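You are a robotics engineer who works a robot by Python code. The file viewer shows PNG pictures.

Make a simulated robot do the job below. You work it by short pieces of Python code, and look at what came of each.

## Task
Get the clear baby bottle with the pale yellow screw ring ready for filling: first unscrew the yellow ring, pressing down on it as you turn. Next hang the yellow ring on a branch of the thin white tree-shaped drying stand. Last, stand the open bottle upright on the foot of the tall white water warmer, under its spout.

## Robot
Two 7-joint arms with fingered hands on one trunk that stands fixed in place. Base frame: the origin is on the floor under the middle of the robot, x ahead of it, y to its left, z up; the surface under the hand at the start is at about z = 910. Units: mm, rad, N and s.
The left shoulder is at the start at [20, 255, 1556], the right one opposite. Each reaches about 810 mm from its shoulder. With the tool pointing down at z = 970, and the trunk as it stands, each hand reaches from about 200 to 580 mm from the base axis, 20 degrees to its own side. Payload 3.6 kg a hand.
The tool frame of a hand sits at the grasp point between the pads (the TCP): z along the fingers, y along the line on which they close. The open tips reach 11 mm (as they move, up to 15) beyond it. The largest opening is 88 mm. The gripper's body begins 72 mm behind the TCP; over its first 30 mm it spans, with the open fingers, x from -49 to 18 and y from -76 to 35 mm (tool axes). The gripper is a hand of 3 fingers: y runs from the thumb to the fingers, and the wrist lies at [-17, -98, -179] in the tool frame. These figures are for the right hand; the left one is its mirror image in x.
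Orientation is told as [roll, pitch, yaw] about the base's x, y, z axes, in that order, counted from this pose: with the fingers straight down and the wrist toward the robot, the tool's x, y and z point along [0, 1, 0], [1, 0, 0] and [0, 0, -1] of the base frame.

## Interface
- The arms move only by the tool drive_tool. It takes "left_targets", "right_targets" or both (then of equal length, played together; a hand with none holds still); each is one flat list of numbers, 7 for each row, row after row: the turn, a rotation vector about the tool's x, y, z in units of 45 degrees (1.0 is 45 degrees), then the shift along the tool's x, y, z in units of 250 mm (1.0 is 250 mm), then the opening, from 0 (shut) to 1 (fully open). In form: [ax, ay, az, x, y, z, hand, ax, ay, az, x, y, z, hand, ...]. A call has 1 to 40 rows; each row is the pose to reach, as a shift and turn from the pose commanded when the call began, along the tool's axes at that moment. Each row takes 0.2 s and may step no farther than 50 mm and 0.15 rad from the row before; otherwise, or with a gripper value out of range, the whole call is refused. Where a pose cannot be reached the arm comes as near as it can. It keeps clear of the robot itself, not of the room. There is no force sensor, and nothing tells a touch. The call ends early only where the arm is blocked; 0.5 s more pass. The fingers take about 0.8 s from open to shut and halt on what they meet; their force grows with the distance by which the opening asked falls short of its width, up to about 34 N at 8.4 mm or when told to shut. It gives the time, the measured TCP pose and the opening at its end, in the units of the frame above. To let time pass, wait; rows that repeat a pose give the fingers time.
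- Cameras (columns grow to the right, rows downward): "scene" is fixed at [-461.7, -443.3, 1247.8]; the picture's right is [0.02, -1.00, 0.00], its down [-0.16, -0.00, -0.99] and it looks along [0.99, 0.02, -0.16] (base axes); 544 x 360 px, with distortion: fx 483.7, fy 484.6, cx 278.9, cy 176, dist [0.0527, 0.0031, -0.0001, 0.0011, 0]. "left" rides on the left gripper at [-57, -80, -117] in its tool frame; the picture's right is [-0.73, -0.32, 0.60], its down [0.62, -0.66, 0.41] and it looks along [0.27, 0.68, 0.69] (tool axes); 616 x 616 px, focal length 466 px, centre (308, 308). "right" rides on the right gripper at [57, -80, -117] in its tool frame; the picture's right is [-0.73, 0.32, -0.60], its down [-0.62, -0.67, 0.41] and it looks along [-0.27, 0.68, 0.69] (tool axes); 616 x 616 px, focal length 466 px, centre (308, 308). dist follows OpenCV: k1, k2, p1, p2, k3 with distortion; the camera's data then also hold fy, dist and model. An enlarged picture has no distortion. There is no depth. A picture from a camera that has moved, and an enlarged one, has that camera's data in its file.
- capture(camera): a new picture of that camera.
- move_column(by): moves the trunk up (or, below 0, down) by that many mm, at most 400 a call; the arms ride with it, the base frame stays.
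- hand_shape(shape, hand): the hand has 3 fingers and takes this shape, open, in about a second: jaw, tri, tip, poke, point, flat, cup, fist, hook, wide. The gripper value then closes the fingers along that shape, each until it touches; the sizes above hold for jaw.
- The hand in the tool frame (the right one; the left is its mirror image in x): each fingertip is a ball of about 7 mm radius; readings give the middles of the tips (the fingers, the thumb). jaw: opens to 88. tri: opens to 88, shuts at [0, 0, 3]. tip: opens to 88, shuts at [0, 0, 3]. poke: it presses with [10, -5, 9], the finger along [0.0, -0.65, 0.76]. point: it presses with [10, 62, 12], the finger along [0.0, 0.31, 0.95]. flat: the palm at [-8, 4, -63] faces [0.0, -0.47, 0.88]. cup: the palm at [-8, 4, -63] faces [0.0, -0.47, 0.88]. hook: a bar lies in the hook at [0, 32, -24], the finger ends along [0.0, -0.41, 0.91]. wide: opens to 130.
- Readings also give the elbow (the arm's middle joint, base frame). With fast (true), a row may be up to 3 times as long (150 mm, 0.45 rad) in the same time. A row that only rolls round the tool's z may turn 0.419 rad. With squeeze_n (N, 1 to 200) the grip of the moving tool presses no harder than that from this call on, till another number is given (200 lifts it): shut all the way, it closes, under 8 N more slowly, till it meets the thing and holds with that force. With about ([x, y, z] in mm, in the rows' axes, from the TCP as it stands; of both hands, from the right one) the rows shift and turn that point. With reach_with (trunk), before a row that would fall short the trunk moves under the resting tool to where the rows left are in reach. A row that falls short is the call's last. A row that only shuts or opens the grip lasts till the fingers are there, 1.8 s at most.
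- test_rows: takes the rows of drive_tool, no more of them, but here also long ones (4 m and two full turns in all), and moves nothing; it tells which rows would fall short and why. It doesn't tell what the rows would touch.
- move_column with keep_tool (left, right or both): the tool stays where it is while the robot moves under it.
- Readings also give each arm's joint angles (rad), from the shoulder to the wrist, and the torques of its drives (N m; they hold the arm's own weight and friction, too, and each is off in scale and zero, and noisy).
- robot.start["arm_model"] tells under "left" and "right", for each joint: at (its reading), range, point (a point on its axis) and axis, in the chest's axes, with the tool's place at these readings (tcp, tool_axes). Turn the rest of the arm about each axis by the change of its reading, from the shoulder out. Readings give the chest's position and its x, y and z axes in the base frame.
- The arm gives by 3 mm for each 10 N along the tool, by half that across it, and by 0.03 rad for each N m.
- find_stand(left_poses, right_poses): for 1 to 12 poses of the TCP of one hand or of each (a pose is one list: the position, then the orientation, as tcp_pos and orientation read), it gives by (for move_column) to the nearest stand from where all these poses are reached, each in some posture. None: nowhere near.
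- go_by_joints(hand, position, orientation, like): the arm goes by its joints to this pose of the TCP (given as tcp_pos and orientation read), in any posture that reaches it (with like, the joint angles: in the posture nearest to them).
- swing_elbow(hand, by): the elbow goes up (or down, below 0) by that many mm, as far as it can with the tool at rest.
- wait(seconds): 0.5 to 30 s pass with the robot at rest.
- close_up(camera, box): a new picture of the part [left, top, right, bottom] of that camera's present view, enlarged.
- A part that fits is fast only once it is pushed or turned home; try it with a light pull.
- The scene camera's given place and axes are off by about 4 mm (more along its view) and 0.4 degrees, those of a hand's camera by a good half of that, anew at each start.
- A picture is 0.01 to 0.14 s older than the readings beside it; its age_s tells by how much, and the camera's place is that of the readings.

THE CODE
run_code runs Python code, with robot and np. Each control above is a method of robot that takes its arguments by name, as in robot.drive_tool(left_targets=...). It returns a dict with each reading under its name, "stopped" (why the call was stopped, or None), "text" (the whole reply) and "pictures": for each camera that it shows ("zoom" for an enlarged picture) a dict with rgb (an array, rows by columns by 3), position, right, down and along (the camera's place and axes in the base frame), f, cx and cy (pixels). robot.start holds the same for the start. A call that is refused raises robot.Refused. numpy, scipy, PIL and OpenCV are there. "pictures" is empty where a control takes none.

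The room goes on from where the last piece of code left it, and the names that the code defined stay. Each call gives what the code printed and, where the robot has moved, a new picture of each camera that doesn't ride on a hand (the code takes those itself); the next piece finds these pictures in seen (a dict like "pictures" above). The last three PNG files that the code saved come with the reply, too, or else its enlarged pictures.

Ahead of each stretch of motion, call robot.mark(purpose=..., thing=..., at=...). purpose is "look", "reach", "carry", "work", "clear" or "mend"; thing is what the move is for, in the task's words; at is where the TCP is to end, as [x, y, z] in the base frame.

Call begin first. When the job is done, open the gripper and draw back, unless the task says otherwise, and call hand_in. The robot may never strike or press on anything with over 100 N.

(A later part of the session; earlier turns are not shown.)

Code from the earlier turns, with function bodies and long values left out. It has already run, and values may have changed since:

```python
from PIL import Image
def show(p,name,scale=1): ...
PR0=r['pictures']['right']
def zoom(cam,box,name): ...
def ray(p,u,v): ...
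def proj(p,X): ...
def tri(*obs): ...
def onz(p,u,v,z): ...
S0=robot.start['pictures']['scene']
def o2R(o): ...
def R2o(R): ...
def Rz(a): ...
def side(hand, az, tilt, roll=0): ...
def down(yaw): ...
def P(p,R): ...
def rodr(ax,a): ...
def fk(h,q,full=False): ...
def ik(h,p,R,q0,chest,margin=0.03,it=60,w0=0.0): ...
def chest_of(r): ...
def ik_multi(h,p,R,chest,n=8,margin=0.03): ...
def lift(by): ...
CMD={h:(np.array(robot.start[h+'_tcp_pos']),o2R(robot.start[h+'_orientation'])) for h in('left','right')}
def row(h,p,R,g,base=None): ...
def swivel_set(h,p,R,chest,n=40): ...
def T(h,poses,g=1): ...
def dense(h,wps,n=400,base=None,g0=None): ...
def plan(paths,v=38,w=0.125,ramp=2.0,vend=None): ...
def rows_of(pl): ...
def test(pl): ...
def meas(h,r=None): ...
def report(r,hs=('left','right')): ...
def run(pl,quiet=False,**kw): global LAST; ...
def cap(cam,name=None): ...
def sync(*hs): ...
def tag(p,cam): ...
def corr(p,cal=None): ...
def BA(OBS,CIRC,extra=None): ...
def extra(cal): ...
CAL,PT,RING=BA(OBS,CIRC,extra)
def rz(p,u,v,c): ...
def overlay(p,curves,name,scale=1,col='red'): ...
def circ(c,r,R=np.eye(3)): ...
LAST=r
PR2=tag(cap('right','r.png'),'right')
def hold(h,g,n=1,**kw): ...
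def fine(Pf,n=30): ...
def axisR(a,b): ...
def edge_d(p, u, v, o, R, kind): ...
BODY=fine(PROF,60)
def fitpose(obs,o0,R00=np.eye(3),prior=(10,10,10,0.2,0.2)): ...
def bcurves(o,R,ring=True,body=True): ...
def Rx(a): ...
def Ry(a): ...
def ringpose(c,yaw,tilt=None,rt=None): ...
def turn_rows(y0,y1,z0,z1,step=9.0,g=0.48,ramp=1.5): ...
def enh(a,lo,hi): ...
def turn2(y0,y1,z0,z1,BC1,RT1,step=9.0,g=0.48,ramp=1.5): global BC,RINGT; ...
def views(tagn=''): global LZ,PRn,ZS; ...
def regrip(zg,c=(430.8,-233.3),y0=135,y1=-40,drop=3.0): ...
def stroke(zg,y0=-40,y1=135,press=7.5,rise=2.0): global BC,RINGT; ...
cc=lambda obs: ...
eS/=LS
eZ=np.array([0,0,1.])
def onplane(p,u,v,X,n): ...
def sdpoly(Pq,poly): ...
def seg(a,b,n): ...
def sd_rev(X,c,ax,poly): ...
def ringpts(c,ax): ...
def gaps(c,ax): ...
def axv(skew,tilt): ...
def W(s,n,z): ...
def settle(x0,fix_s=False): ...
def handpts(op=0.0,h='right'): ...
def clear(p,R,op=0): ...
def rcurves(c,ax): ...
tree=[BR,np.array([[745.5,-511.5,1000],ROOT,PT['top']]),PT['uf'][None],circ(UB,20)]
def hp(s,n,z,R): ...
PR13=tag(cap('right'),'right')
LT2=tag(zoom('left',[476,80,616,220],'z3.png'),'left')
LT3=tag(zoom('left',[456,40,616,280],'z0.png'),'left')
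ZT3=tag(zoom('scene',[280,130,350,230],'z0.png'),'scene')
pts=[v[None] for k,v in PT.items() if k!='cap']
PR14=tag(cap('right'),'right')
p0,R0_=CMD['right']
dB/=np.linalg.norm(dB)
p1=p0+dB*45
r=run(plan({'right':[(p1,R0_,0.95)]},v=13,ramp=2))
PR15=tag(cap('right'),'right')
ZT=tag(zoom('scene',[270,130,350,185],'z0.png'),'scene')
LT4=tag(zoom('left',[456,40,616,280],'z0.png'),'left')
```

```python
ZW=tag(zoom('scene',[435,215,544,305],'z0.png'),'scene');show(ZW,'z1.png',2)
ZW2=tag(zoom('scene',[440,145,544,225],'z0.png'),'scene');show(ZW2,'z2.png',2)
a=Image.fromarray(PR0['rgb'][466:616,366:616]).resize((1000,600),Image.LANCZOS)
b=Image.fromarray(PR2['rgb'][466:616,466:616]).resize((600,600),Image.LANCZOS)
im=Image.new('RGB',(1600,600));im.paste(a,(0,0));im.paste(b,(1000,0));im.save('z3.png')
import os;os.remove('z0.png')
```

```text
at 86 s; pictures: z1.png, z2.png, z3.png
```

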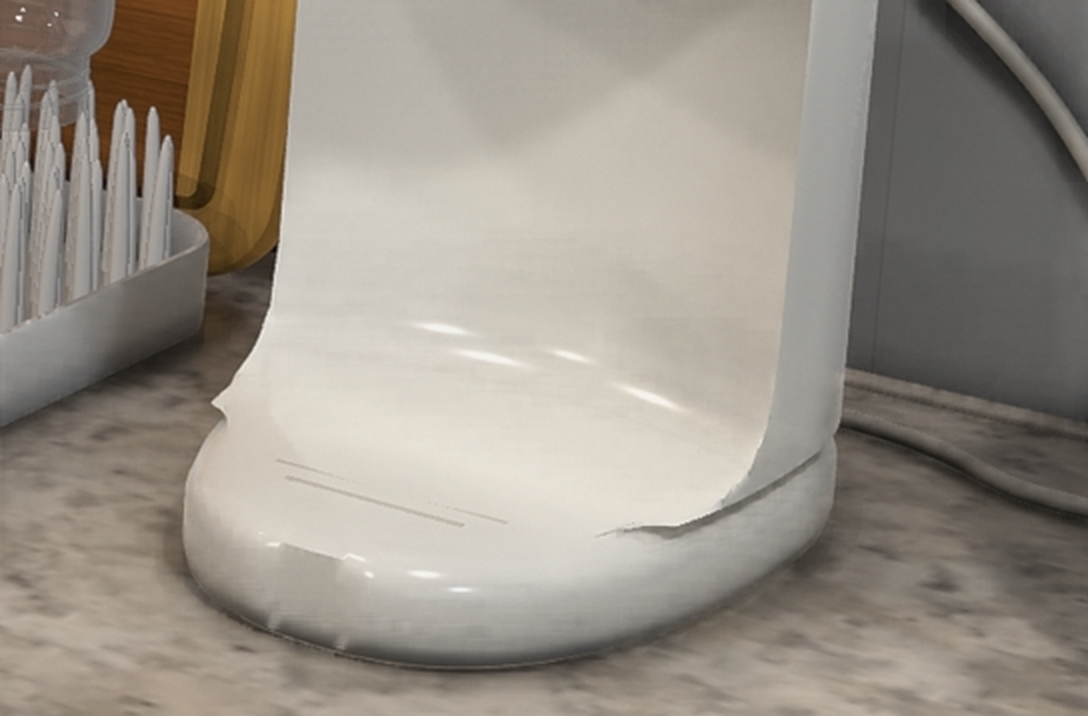

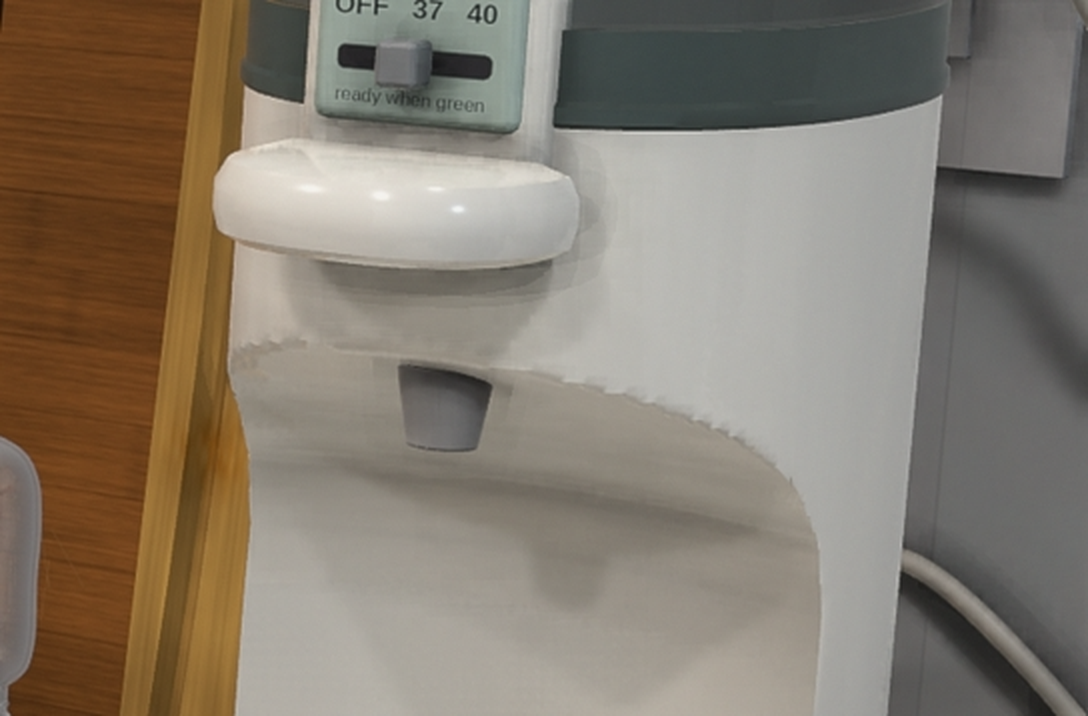

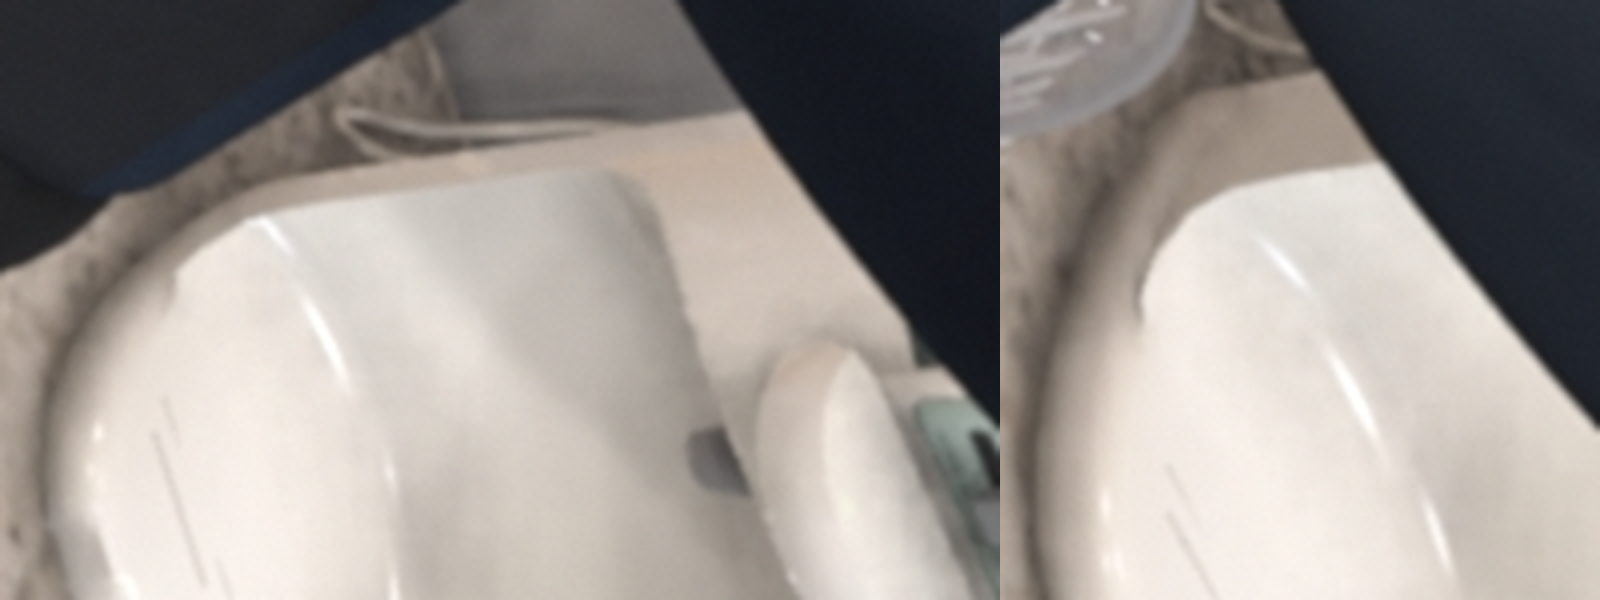

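```python
a0=lambda u,v:(PR0,366+u/4,466+v/4)
a2=lambda u,v:(PR2,466+(u-1000)/4,466+v/4)
WO={'spout':[(ZW2,441/2,445/2),a0(700,460)],
'g1L':[(ZW,287/2,477/2),a0(155,433),a2(1168,511)],
'g1R':[(ZW,463/2,525/2),a0(204,586)],
'g2L':[(ZW,277/2,460/2),a0(165,398),a2(1168,466)],
'hornL':[(ZW,213/2,402/2),a0(177,275),a2(1140,295)]}
WP={}
for k,o in WO.items():
    WP[k],e=tri(*cc(o));print(k,WP[k],e)
zf=WP['g1L'][2]
cz=lambda p,u,v,z:onz(corr(p),u/2,v/2,z)
print('g2R',cz(ZW,508,522,zf),'hornR',cz(ZW,600,536,zf),cz(ZW,680,525,zf+3))
print('base',[cz(ZW,u,v,911) for u,v in[(215,600),(275,632),(342,652),(450,667),(600,652),(720,605),(800,560)]])
print('front notch',cz(ZW,285,543,zf),cz(ZW,345,558,zf))
```

```text
spout [ 368.02 -766.44 1073.87] [0.47 0.47]
g1L [ 362.4  -732.65  933.22] [1.25 0.9  1.11]
g1R [ 333.92 -759.66  933.02] [0.57 0.57]
g2L [ 371.82 -733.58  933.76] [1.41 0.61 1.03]
hornL [ 406.3  -730.2   934.02] [0.86 1.45 1.45]
g2R [ 334.08 -768.75  933.22] hornR [ 326.32 -784.87  933.22] [ 324.9  -800.68  936.22]
base [array([ 345.29, -711.72,  911.  ]), array([ 328.29, -718.96,  911.  ]), array([ 318.02, -729.45,  911.  ]), array([ 310.51, -749.03,  911.  ]), array([ 318.13, -782.95,  911.  ]), array([ 342.74, -818.66,  911.  ]), array([ 367.67, -847.21,  911.  ])]
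front notch [ 322.45 -717.94  933.22] [ 314.36 -727.58  933.22]
at 86 s; pictures: none, as the robot has not moved
```

```python
ZB=tag(zoom('scene',[140,200,220,285],'z0.png'),'scene');show(ZB,'z1.png',2)
LB3=tag(zoom('left',[345,335,595,585],'z2.png'),'left');os.remove('z0.png')
print([onz(corr(S0),u/2.5,v/2.5,992) for u,v in[(668,515),(722,533),(790,548),(868,565),(978,562)]],onz(corr(S0),341,354,925))
```

```text
[array([ 633.97, -390.36,  992.  ]), array([ 565.37, -440.24,  992.  ]), array([ 514.28, -496.24,  992.  ]), array([ 462.33, -554.02,  992.  ]), array([ 471.01, -640.71,  992.  ])] [ 111.21 -505.22  925.  ]
at 88 s; pictures: z1.png, z2.png
```

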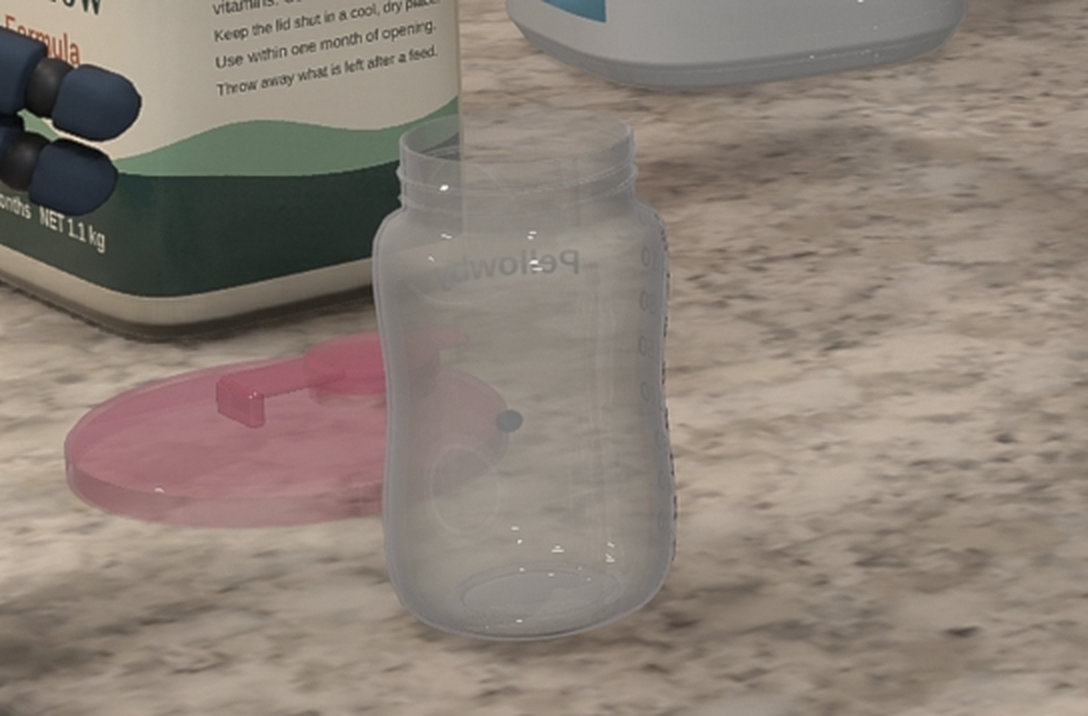

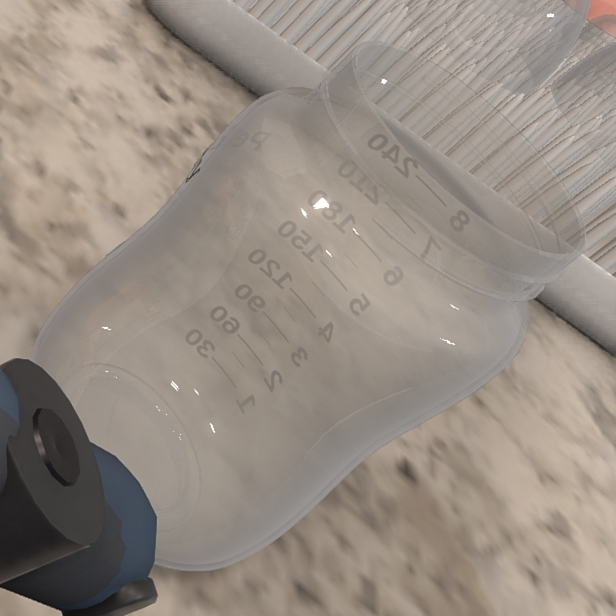

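```python
BOBS=[(ZB,BODY,[(373/2,250/2),(385/2,400/2),(383/2,520/2),(667/2,240/2),(666/2,390/2),(676/2,510/2),(530/2,639/2)]),
(LB3,BODY,[(35,345),(75,285),(150,222),(200,158),(240,108),(200,571),(290,530),(375,452),(470,396),(518,345)])]
o,Rr=fitpose(BOBS,np.array([428,-233,911.]),prior=(10,10,10,0.002,0.002));print(o)
for p_,k,pts_ in BOBS: print(p_['cam'],np.round([edge_d(p_,u,v,o,Rr,k) for u,v in pts_],1))
print('neck',rz(ZB,400/2,143/2,o),rz(ZB,634/2,133/2,o))
B0=o.copy()
AZG=42;RG=side('right',AZG,20)
G=np.r_[B0[:2],966]+RG[:,2]*1
Gpre=G-RG[:,2]*70+[0,0,12]
p0,R0_=CMD['right']
wp=[(p0+dB*55,R0_,0.95),([590,-385,1125],side('right',-18,22,122),1.0),([480,-350,1115],side('right',12,32,68),1.0),([395,-305,1052],side('right',35,26,20),1.0),(Gpre,RG,1.0)]
pl=plan({'right':wp},v=36,w=0.135);print(len(pl['right']),test(pl))
q=np.array(LAST['right_joint angles']);CH=chest_of(LAST)
BOT=np.array([(0,0),(0,33),(113,33),(113,0)],float)
for p,R,g in pl['right'][::2]+pl['right'][-1:]:
    q,ep,er=ik('right',p,R,q,CH);S=handpts(16);X=p+S[:,:3]@R.T
    print(p,q,round(ep,1),'elb',CH[0]+CH[1]@fk('right',q,True)[2][3],{k:round(v) for k,v in clear(p,R,16).items() if k in('tree','dome','low')},'bottle',round((sd_rev(X,B0,eZ,BOT)-S[:,3]).min()))
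```

```text
rms mm 0.66 sd [0.17 0.18 0.37 0.19 0.19]
[ 432.45 -228.46  911.66]
scene [ 0.1  0.7  0.6  0.3  0.2 -0.3  0.4]
left [-1.2 -0.7 -1.1 -0.2  0.1 -0.8 -0.3 -0.3 -0.1 -1.5]
neck (np.float64(25.2236180449643), np.float64(1020.5651947528662)) (np.float64(26.030462380515466), np.float64(1019.6633475480785))
30 right hand would fall short: row 24, 25 (row 24: joint 4 at its end (1 is at the shoulder); short by 8.0 mm and 0.07 rad; another posture of the arm reaches the last pose; with reach_with the robot looks for a place from which the rows are in reach)
[ 700.74 -453.05 1096.16] [ 1.16  0.87 -1.18  1.23  0.63 -0.52 -1.2 ] 0.0 elb [ 242.3  -475.34 1216.64] {'dome': 38, 'tree': 24, 'low': 1052} bottle 195
[ 653.45 -415.62 1109.82] [ 1.09  0.98 -1.13  1.56  0.5  -0.71 -1.04] 0.0 elb [ 214.53 -498.4  1217.37] {'dome': 73, 'tree': 53, 'low': 1065} bottle 174
[ 617.93 -396.71 1120.61] [ 1.23  1.07 -1.25  1.7   0.83 -0.81 -1.35] 0.0 elb [ 201.34 -515.87 1247.54] {'dome': 107, 'tree': 84, 'low': 1071} bottle 149
[ 596.75 -387.64 1124.7 ] [ 1.34  1.1  -1.31  1.72  1.1  -0.93 -1.68] 0.0 elb [ 199.82 -520.11 1265.78] {'dome': 123, 'tree': 99, 'low': 1071} bottle 140
[ 575.43 -379.68 1124.84] [ 1.4   1.1  -1.35  1.74  1.26 -1.08 -1.95] 0.0 elb [ 201.33 -520.47 1276.07] {'dome': 139, 'tree': 114, 'low': 1070} bottle 125
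[ 553.14 -372.57 1123.93] [ 1.45  1.11 -1.38  1.78  1.31 -1.23 -2.15] 0.0 elb [ 201.85 -520.78 1282.83] {'dome': 156, 'tree': 134, 'low': 1070} bottle 113
[ 530.4  -366.14 1122.1 ] [ 1.48  1.12 -1.41  1.86  1.29 -1.33 -2.32] 0.0 elb [ 198.19 -523.31 1287.21] {'dome': 177, 'tree': 157, 'low': 1069} bottle 110
[ 507.78 -359.68 1119.37] [ 1.49  1.16 -1.45  1.98  1.22 -1.39 -2.47] 0.0 elb [ 189.19 -528.62 1289.42] {'dome': 202, 'tree': 185, 'low': 1066} bottle 109
[ 485.6  -352.2  1115.95] [ 1.49  1.2  -1.5   2.13  1.1  -1.42 -2.6 ] 0.0 elb [ 175.96 -535.54 1289.75] {'dome': 214, 'tree': 216, 'low': 1063} bottle 107
[ 462.86 -343.38 1110.08] [ 1.48  1.26 -1.55  2.27  0.94 -1.41 -2.73] 0.0 elb [ 159.64 -542.9  1288.11] {'dome': 226, 'tree': 244, 'low': 1059} bottle 105
[ 438.94 -334.04 1097.94] [ 1.43  1.32 -1.62  2.4   0.71 -1.38 -2.84] 0.0 elb [ 140.24 -550.07 1283.62] {'dome': 239, 'tree': 259, 'low': 1050} bottle 99
[ 416.73 -323.45 1080.95] [ 1.31  1.37 -1.69  2.48  0.4  -1.31 -2.94] 4.3 elb [ 122.27 -554.95 1274.6 ] {'dome': 253, 'tree': 274, 'low': 1038} bottle 74
[ 399.59 -310.8  1060.65] [ 1.18  1.39 -1.79  2.48 -0.01 -1.21 -2.97] 11.0 elb [ 111.   -556.54 1263.05] {'dome': 265, 'tree': 287, 'low': 1024} bottle 50
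[ 389.78 -294.27 1036.  ] [ 1.05  1.36 -1.89  2.45 -0.45 -1.2  -2.94] 0.0 elb [ 110.59 -553.99 1246.9 ] {'dome': 276, 'tree': 299, 'low': 1007} bottle 32
[ 384.67 -274.78 1006.11] [ 0.94  1.26 -1.96  2.3  -0.81 -1.21 -2.88] 0.0 elb [ 125.   -543.73 1220.48] {'dome': 288, 'tree': 316, 'low': 986} bottle 35
[ 384.27 -271.84 1001.6 ] [ 0.93  1.25 -1.97  2.28 -0.86 -1.21 -2.87] 0.0 elb [ 127.39 -541.8  1216.43] {'dome': 290, 'tree': 318, 'low': 981} bottle 36
at 90 s; pictures: scene
```

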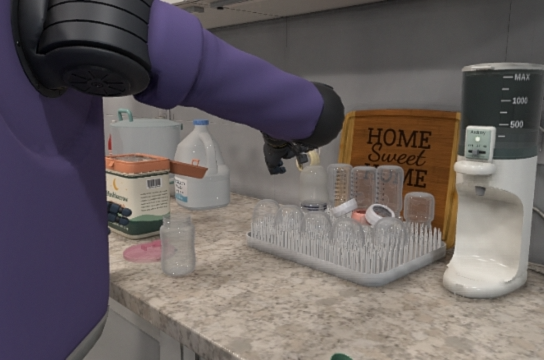

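```python
SP=WP['spout'];FW=np.array([-0.69,0.72,0]);FW/=np.linalg.norm(FW)
def chain(AZG,AZW=-35):
    RG=side('right',AZG,20);G=np.r_[B0[:2],966]+RG[:,2]*1;Gpre=G-RG[:,2]*62+[0,0,18]
    wp=[(p0+dB*55,R0_,0.95),([600,-385,1125],side('right',-25,14,108),1.0),([515,-345,1118],side('right',-5,18,52),1.0),([420,-300,1072],side('right',AZG*0.6,21,12),1.0),(Gpre,RG,1.0)]
    RW=side('right',AZW,20);Wf=np.r_[SP[:2],989]
    rest=[(G,RG),(G+[0,0,50],RG),([365,-430,1050],side('right',5,20)),([300,-620,1030],side('right',-25,20)),(Wf+FW*110+[0,0,12],RW),(Wf,RW)]
    return wp,rest
for AZG in(15,28,42):
    wp,rest=chain(AZG)
    pl=plan({'right':wp},v=36,w=0.135);print(AZG,len(pl['right']),test(pl))
    print('   ',T('right',[(p,R) for p,R,g in pl['right']]+rest))
    q=np.array(LAST['right_joint angles'])
    for p,R,g in pl['right'][::3]+pl['right'][-1:]:
        q,ep,er=ik('right',p,R,q,CH);S=handpts(16);X=p+S[:,:3]@R.T
        print('     ',p,q,round(ep,1),'elb',CH[0]+CH[1]@fk('right',q,True)[2][3],{k:round(v) for k,v in clear(p,R,16).items() if k in('tree','dome','low')},'bottle',round((sd_rev(X,B0,eZ,BOT)-S[:,3]).min()))
```

```text
15 27 every row is in reach
    every row is in reach
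      [ 700.72 -453.16 1096.14] [ 1.16  0.87 -1.18  1.23  0.63 -0.52 -1.2 ] 0.0 elb [ 242.26 -475.4  1216.68] {'dome': 38, 'tree': 24, 'low': 1052} bottle 195
      [ 636.54 -404.55 1116.18] [ 1.15  1.01 -1.19  1.65  0.58 -0.82 -1.15] 0.0 elb [ 212.4  -503.82 1229.24] {'dome': 93, 'tree': 70, 'low': 1067} bottle 158
      [ 611.26 -390.78 1124.03] [ 1.31  1.02 -1.32  1.72  0.79 -1.04 -1.52] 0.0 elb [ 218.87 -505.62 1254.97] {'dome': 113, 'tree': 95, 'low': 1067} bottle 142
      [ 586.21 -378.02 1124.81] [ 1.4   1.   -1.41  1.79  0.87 -1.26 -1.81] 0.0 elb [ 227.1  -501.83 1268.66] {'dome': 132, 'tree': 119, 'low': 1066} bottle 123
      [ 558.53 -364.96 1123.1 ] [ 1.46  1.   -1.51  1.91  0.82 -1.43 -2.04] 0.0 elb [ 229.87 -500.66 1276.16] {'dome': 153, 'tree': 150, 'low': 1065} bottle 101
      [ 526.86 -350.54 1119.5 ] [ 1.49  1.01 -1.62  2.07  0.69 -1.57 -2.24] 0.0 elb [ 226.56 -503.53 1279.15] {'dome': 176, 'tree': 188, 'low': 1065} bottle 90
      [ 488.64 -334.25 1111.2 ] [ 1.5   1.02 -1.77  2.25  0.49 -1.71 -2.42] 0.0 elb [ 223.15 -505.89 1277.38] {'dome': 205, 'tree': 217, 'low': 1065} bottle 91
      [ 441.59 -313.59 1087.26] [ 1.46  1.   -1.99  2.4   0.17 -1.86 -2.58] 0.0 elb [ 225.08 -502.53 1263.22] {'dome': 242, 'tree': 257, 'low': 1053} bottle 67
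      [ 390.6  -264.1  1029.84] [ 0.95  0.91 -1.87  2.37 -0.44 -1.97 -2.92] 0.0 elb [ 200.21 -484.01 1165.64] {'dome': 300, 'tree': 321, 'low': 1008} bottle 9
      [ 377.09 -243.29 1004.86] [ 0.84  0.85 -1.88  2.3  -0.59 -1.98 -2.97] 0.3 elb [ 194.51 -469.59 1138.6 ] {'dome': 320, 'tree': 346, 'low': 984} bottle 30
28 28 every row is in reach
    every row is in reach
      [ 700.81 -453.25 1096.11] [ 1.16  0.87 -1.18  1.23  0.63 -0.52 -1.2 ] 0.0 elb [ 242.33 -475.34 1216.71] {'dome': 38, 'tree': 24, 'low': 1052} bottle 195
      [ 637.06 -404.86 1115.98] [ 1.15  1.01 -1.19  1.65  0.57 -0.81 -1.15] 0.0 elb [ 212.31 -503.72 1228.7 ] {'dome': 93, 'tree': 70, 'low': 1067} bottle 158
      [ 611.9  -391.11 1123.92] [ 1.31  1.02 -1.31  1.72  0.79 -1.03 -1.51] 0.0 elb [ 218.42 -505.84 1254.45] {'dome': 112, 'tree': 94, 'low': 1067} bottle 142
      [ 587.51 -378.66 1124.84] [ 1.4   1.   -1.41  1.79  0.86 -1.25 -1.8 ] 0.0 elb [ 227.11 -501.75 1268.21] {'dome': 131, 'tree': 118, 'low': 1066} bottle 124
      [ 560.27 -365.75 1123.27] [ 1.46  0.99 -1.5   1.9   0.83 -1.43 -2.02] 0.0 elb [ 231.17 -499.6  1275.86] {'dome': 152, 'tree': 148, 'low': 1065} bottle 102
      [ 529.49 -351.74 1119.85] [ 1.49  1.01 -1.62  2.06  0.7  -1.57 -2.22] 0.0 elb [ 227.99 -502.44 1279.14] {'dome': 174, 'tree': 186, 'low': 1064} bottle 90
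      [ 493.42 -335.9  1113.09] [ 1.5   1.03 -1.75  2.24  0.52 -1.67 -2.41] 0.0 elb [ 220.92 -507.67 1278.8 ] {'dome': 201, 'tree': 213, 'low': 1065} bottle 92
      [ 452.3  -318.76 1094.45] [ 1.48  1.06 -1.95  2.4   0.21 -1.74 -2.6 ] 0.0 elb [ 210.72 -513.78 1270.35] {'dome': 231, 'tree': 244, 'low': 1057} bottle 79
      [ 408.8  -289.81 1058.18] [ 1.39  1.05 -2.21  2.46 -0.27 -1.75 -2.74] 0.0 elb [ 205.38 -513.32 1247.63] {'dome': 269, 'tree': 286, 'low': 1033} bottle 29
      [ 381.84 -255.37 1004.86] [ 1.24  0.91 -2.36  2.33 -0.58 -1.79 -2.75] 0.0 elb [ 223.38 -488.78 1209.67] {'dome': 304, 'tree': 331, 'low': 984} bottle 30
      [ 381.84 -255.37 1004.86] [ 1.24  0.91 -2.36  2.33 -0.58 -1.79 -2.75] 0.0 elb [ 223.38 -488.78 1209.67] {'dome': 304, 'tree': 331, 'low': 984} bottle 30
42 29 every row is in reach
    every row is in reach
      [ 700.75 -453.19 1096.13] [ 1.16  0.87 -1.18  1.23  0.63 -0.52 -1.2 ] 0.0 elb [ 242.28 -475.38 1216.69] {'dome': 38, 'tree': 24, 'low': 1052} bottle 195
      [ 636.67 -404.62 1116.13] [ 1.15  1.01 -1.19  1.65  0.58 -0.81 -1.15] 0.0 elb [ 212.19 -503.9  1229.01] {'dome': 93, 'tree': 70, 'low': 1067} bottle 158
      [ 611.44 -390.87 1124.  ] [ 1.31  1.02 -1.32  1.72  0.79 -1.03 -1.52] 0.0 elb [ 218.46 -505.87 1254.78] {'dome': 112, 'tree': 95, 'low': 1067} bottle 142
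      [ 586.68 -378.26 1124.81] [ 1.4   1.   -1.41  1.79  0.87 -1.26 -1.8 ] 0.0 elb [ 227.67 -501.38 1268.57] {'dome': 132, 'tree': 118, 'low': 1066} bottle 123
      [ 558.71 -365.02 1123.15] [ 1.46  0.99 -1.51  1.9   0.83 -1.45 -2.03] 0.0 elb [ 232.49 -498.6  1276.25] {'dome': 154, 'tree': 149, 'low': 1065} bottle 101
      [ 527.52 -350.83 1119.63] [ 1.49  1.   -1.62  2.06  0.7  -1.58 -2.22] 0.0 elb [ 228.76 -501.87 1279.41] {'dome': 176, 'tree': 188, 'low': 1065} bottle 89
      [ 492.32 -335.27 1112.96] [ 1.51  1.05 -1.76  2.25  0.5  -1.65 -2.43] 0.0 elb [ 217.38 -510.23 1279.16] {'dome': 201, 'tree': 213, 'low': 1065} bottle 93
      [ 453.81 -319.2  1096.57] [ 1.49  1.11 -1.95  2.41  0.18 -1.65 -2.64] 0.0 elb [ 197.01 -522.75 1273.05] {'dome': 227, 'tree': 240, 'low': 1059} bottle 82
      [ 418.22 -298.64 1070.12] [ 1.42  1.2  -2.16  2.47 -0.27 -1.51 -2.82] 0.0 elb [ 167.77 -536.71 1262.44] {'dome': 255, 'tree': 270, 'low': 1042} bottle 44
      [ 392.03 -269.76 1011.3 ] [ 1.28  1.16 -2.33  2.31 -0.76 -1.34 -2.79] 0.0 elb [ 166.26 -532.78 1238.4 ] {'dome': 285, 'tree': 310, 'low': 991} bottle 27
      [ 389.86 -266.81 1004.86] [ 1.27  1.15 -2.34  2.28 -0.8  -1.33 -2.78] 0.0 elb [ 168.08 -531.24 1235.52] {'dome': 288, 'tree': 315, 'low': 984} bottle 30
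at 93 s; pictures: scene
```

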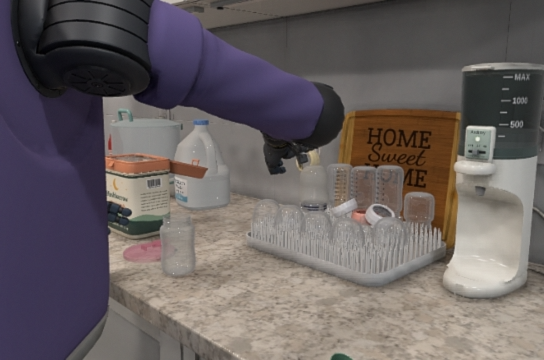

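```python
AZG=28;RG=side('right',AZG,20);G=np.r_[B0[:2],966]+RG[:,2]*1;Gpre=G-RG[:,2]*66+[0,0,12]
wp=[(p0+dB*55,R0_,0.95),([600,-385,1125],side('right',-25,14,108),1.0),([515,-350,1116],side('right',-5,17,52),1.0),([412,-308,1066],side('right',17,19,11),1.0),(Gpre,RG,1.0)]
pl=plan({'right':wp},v=36,w=0.135);t=test(pl);print(len(pl['right']),t)
print([round((sd_rev(p+handpts(16)[:,:3]@R.T,B0,eZ,BOT)-handpts(16)[:,3]).min()) for p,R,g in pl['right']])
if t.startswith('every row'):
    robot.mark(purpose='reach',thing='the open baby bottle',at=[float(v) for v in Gpre])
    r=run(pl)
    PR16=tag(cap('right'),'right');overlay(PR16,bcurves(B0,np.eye(3),ring=False)+[circ(B0+[0,0,109],25.6)],'z1.png',1.5)
    ZT=tag(zoom('scene',[275,105,355,205],'z2.png'),'scene')
    LT5=tag(zoom('left',[456,70,616,230],'z3.png'),'left')
```

```text
28 every row is in reach
[195, 182, 174, 158, 151, 146, 142, 139, 133, 124, 116, 109, 102, 97, 93, 90, 90, 91, 91, 91, 91, 76, 60, 44, 26, 17, 29, 33]
t 101.1 stopped None chest [18.8, -0.2, 1303.4]
right [ 378.3 -257.1  998.6] err [-0.22  0.03 -1.63] rot [ 0.11 -0.22 -0.34] open 85.7 elbow [205.7, -496.1, 1197.1] 
   q [1.145, 0.949, -2.271, 2.32, -0.634, -1.766, -2.8] tau [8.29, 3.82, 3.07, 4.72, -0.74, -0.29, -0.01]
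at 102 s; pictures: scene, z1.png, z2.png, z3.png
```

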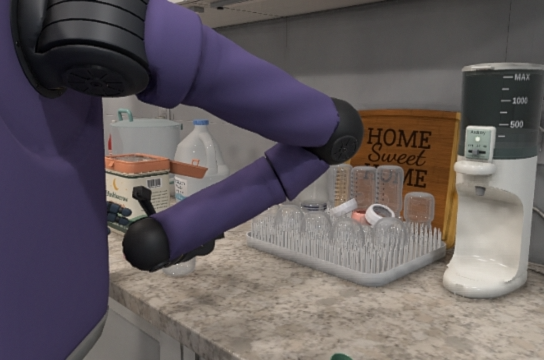

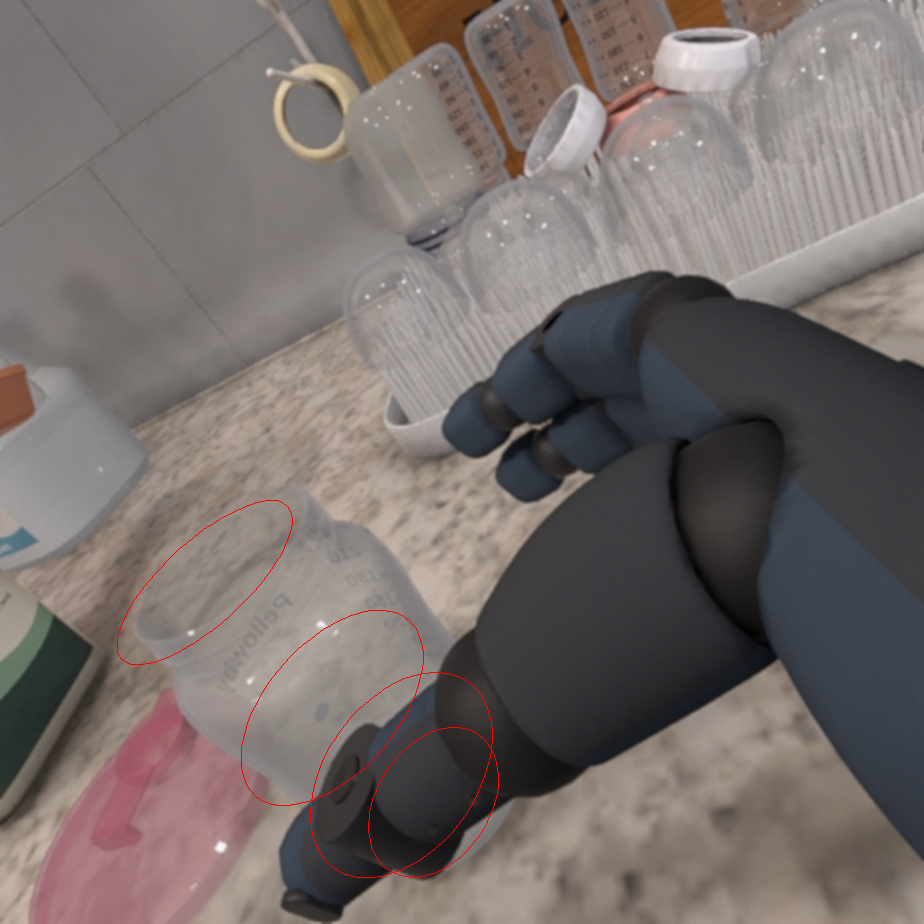

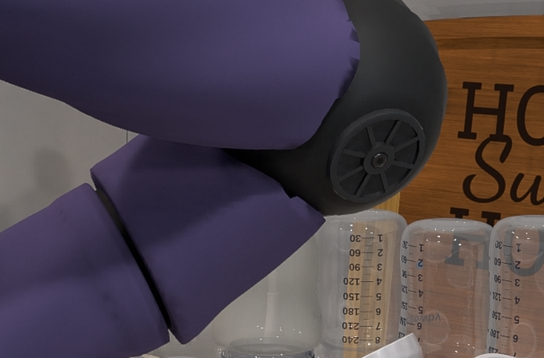

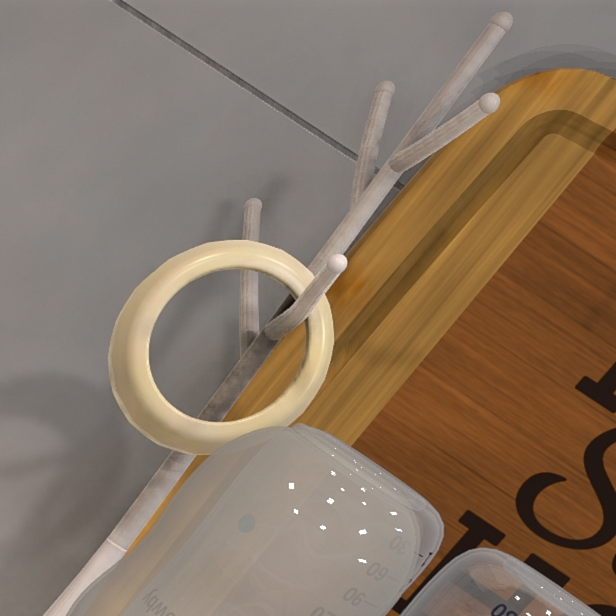

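```python
RB12=tag(zoom('right',[60,310,360,610],'z1.png'),'right')
Image.fromarray(enh(RB12['rgb'],90,200)).resize((1232,1232),Image.LANCZOS).save('z1.png')
```

```text
at 104 s; pictures: z1.png
```

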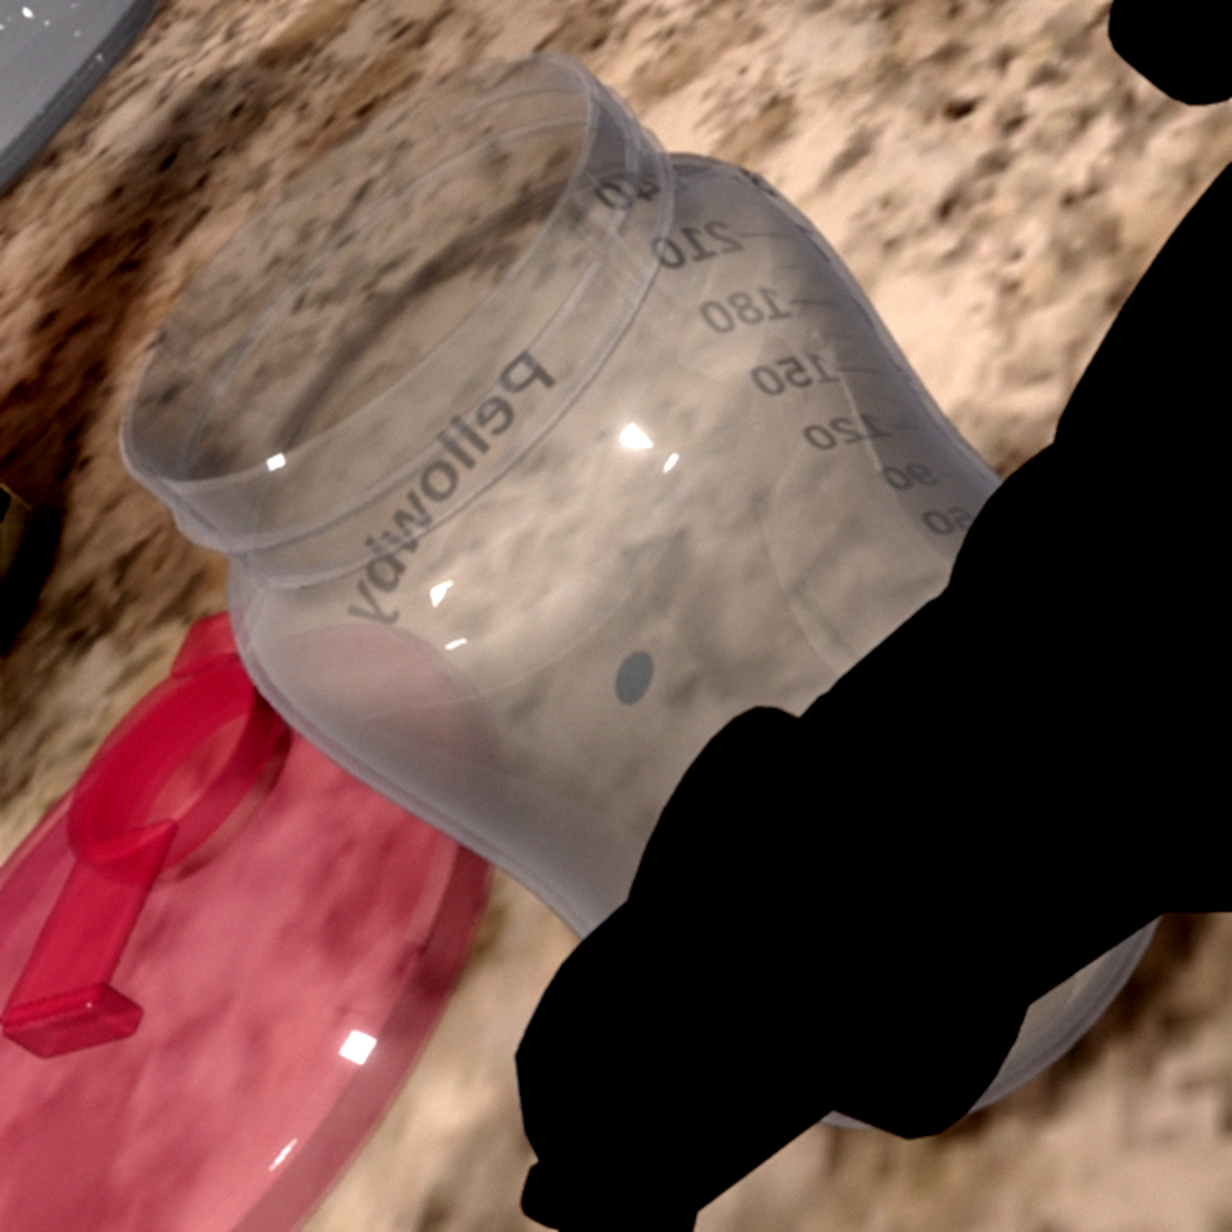

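```python
h2=lambda L:[(u/2,v/2) for u,v in L]
RIM=(109,25.6)
ROBS=[(RB12,BODY,h2([(740,168),(830,245),(900,350),(970,450),(245,660),(330,760),(450,840),(560,915),(1140,965),(1070,1050),(990,1105)])),
(RB12,RIM,h2([(121,430),(150,472),(220,481),(350,415),(480,305),(570,180),(590,90),(545,53),(160,330)]))]
o1,_=fitpose(ROBS,B0,prior=(10,10,1.0,0.002,0.002));print('right only',o1)
o2,_=fitpose(ROBS+BOBS,B0,prior=(10,10,3,0.002,0.002));print('all',o2)
for p_,k,pts_ in ROBS: print(p_['cam'],np.round([edge_d(p_,u,v,o1,np.eye(3),k) for u,v in pts_],1))
print('in grasp frame',RG.T@(o1-B0),RG.T@(o2-B0))
```

```text
rms mm 0.59 sd [0.35 0.19 0.28 0.18 0.19]
right only [ 429.03 -234.18  913.68]
rms mm 2.06 sd [0.15 0.15 0.17 0.17 0.17]
all [ 432.38 -231.04  911.36]
right [-1.   0.1  0.3 -0.4 -1.1  0.1  0.5 -0.5  0.5  0.3  0.3]
right [-0.2 -1.4 -0.7 -0.8 -0.7 -0.8 -0.9 -0.2  0. ]
in grasp frame [-0.06  3.45 -6.05] [-0.72  2.24 -1.09]
at 104 s; pictures: none, as the robot has not moved
```

```python
B1=np.array([430.2,-232.8,911.5]);G=np.r_[B1[:2],966]+RG[:,2]*1.5
pl=plan({'right':[(G-RG[:,2]*25+[0,0,2],RG,1.0),(G,RG,1.0)]},v=20)
pl['right']+=[(G,RG,0.78),(G,RG,0.68),(G,RG,0.57)]
t=test(pl);print(len(pl['right']),t)
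if t.startswith('every row'):
    robot.mark(purpose='reach',thing='the open baby bottle',at=[float(v) for v in G])
    r=run(pl,squeeze_n=18);print(r['right_fingertips'])
    PR17=tag(cap('right'),'right');overlay(PR17,bcurves(o1,np.eye(3),ring=False)+[circ(o1+[0,0,109],25.6)],'z1.png',1.5)
    LB4=tag(zoom('left',[345,335,595,585],'z2.png'),'left')
    a=np.dstack([LB3['rgb'].mean(2),LB4['rgb'].mean(2),LB4['rgb'].mean(2)]).astype(np.uint8);Image.fromarray(a).save('z3.png')
```

```text
9 every row is in reach
t 109.7 stopped None chest [19.1, -0.0, 1303.4]
right [ 430.6 -232.   965.7] err [-0.84  0.14  0.21] rot [ 0.11 -0.22 -0.34] open 58.3 elbow [234.8, -461.8, 1179.1] 
   q [1.121, 0.801, -2.176, 2.093, -0.517, -1.674, -2.758] tau [9.39, 2.8, 3.53, 3.99, -0.9, -0.36, 0.01]
[[10.5, 34.6, 3.3], [-9.9, 34.8, 2.5], [0.6, -36.6, 3.2]]
at 111 s; pictures: scene, z1.png, z2.png, z3.png
```

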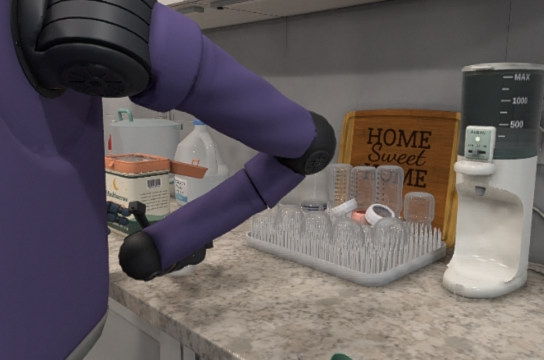

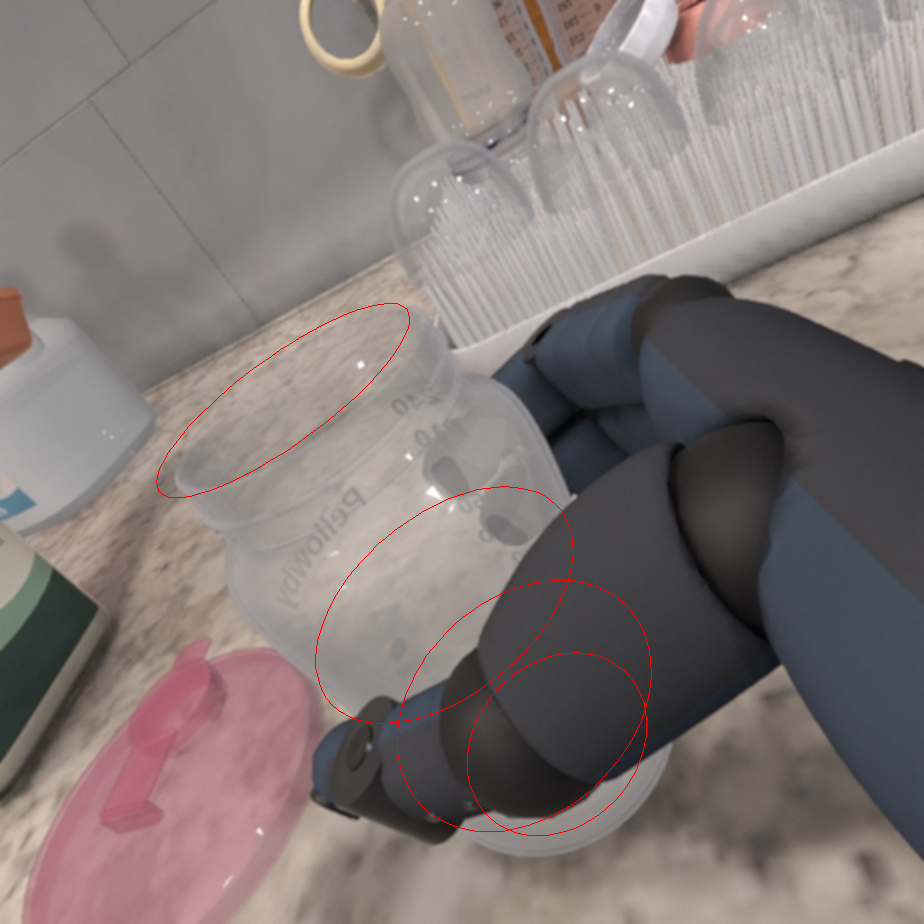

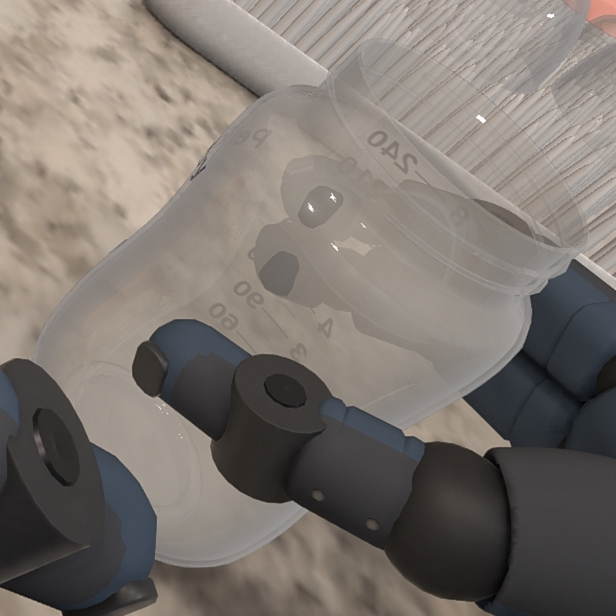

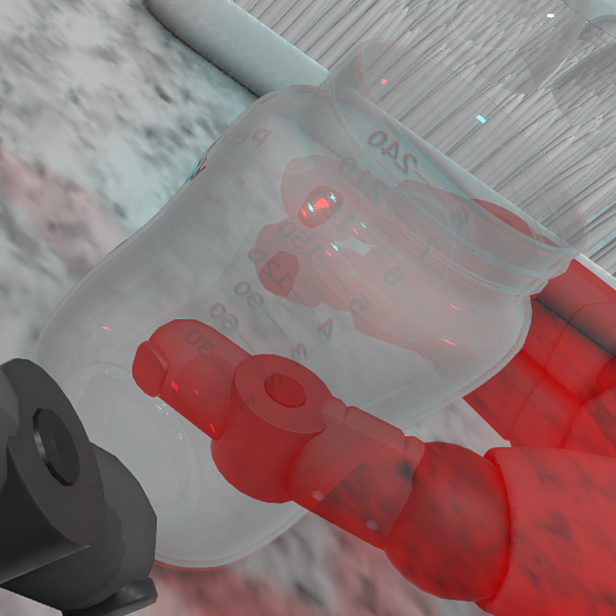

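```python
pG,RGm=meas('right');DZ=pG[2]-911.5
AZW=-36;RW=side('right',AZW,20)
Wpre=np.r_[SP[:2]+FW[:2]*85,933+DZ+13]
wp=[(G+[-4,-8,28],side('right',27,20)),([385,-370,1015],side('right',10,20)),([305,-530,1015],side('right',-14,20)),([287,-640,1008],side('right',-29,20)),(Wpre,RW)]
pl=plan({'right':wp},v=33,w=0.12,ramp=3);t=test(pl);print(len(pl['right']),t,DZ,Wpre)
print(T('right',[(p,R) for p,R,g in pl['right']]+[(np.r_[SP[:2],933+DZ],RW)]))
if t.startswith('every row'):
    robot.mark(purpose='carry',thing='the open baby bottle, to the water warmer',at=[float(v) for v in Wpre])
    r=run(pl);print(r['right_fingertips'])
    PR18=tag(cap('right'),'right')
    overlay(PR18,[v[None] for v in WP.values()]+[circ(np.r_[SP[:2],933],24),circ(np.r_[SP[:2],933],33)],'z1.png',1.5)
    ZW3=tag(zoom('scene',[424,165,544,305],'z2.png'),'scene');show(ZW3,'z2.png',2)
    a=np.dstack([PR17['rgb'].mean(2),PR18['rgb'].mean(2),PR18['rgb'].mean(2)]).astype(np.uint8);Image.fromarray(a[180:600,80:500]).resize((840,840)).save('z3.png')
```

```text
20 every row is in reach 54.200000000000045 [ 309.21 -705.07 1000.2 ]
every row is in reach
t 117.3 stopped None chest [18.3, -1.4, 1304.5]
right [ 309.1 -704.7  999.1] err [-0.11  0.37 -1.1 ] rot [-0.11 -0.15 -0.05] open 58.4 elbow [55.7, -563.7, 1276.9] 
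   q [1.089, 1.559, -1.993, 1.813, -0.045, -1.45, -2.445] tau [4.78, 9.25, 4.1, -0.4, -0.73, -0.46, -0.02]
[[10.5, 34.6, 3.3], [-9.9, 34.8, 2.5], [-0.2, -36.0, 2.7]]
at 118 s; pictures: scene, z1.png, z2.png, z3.png
```

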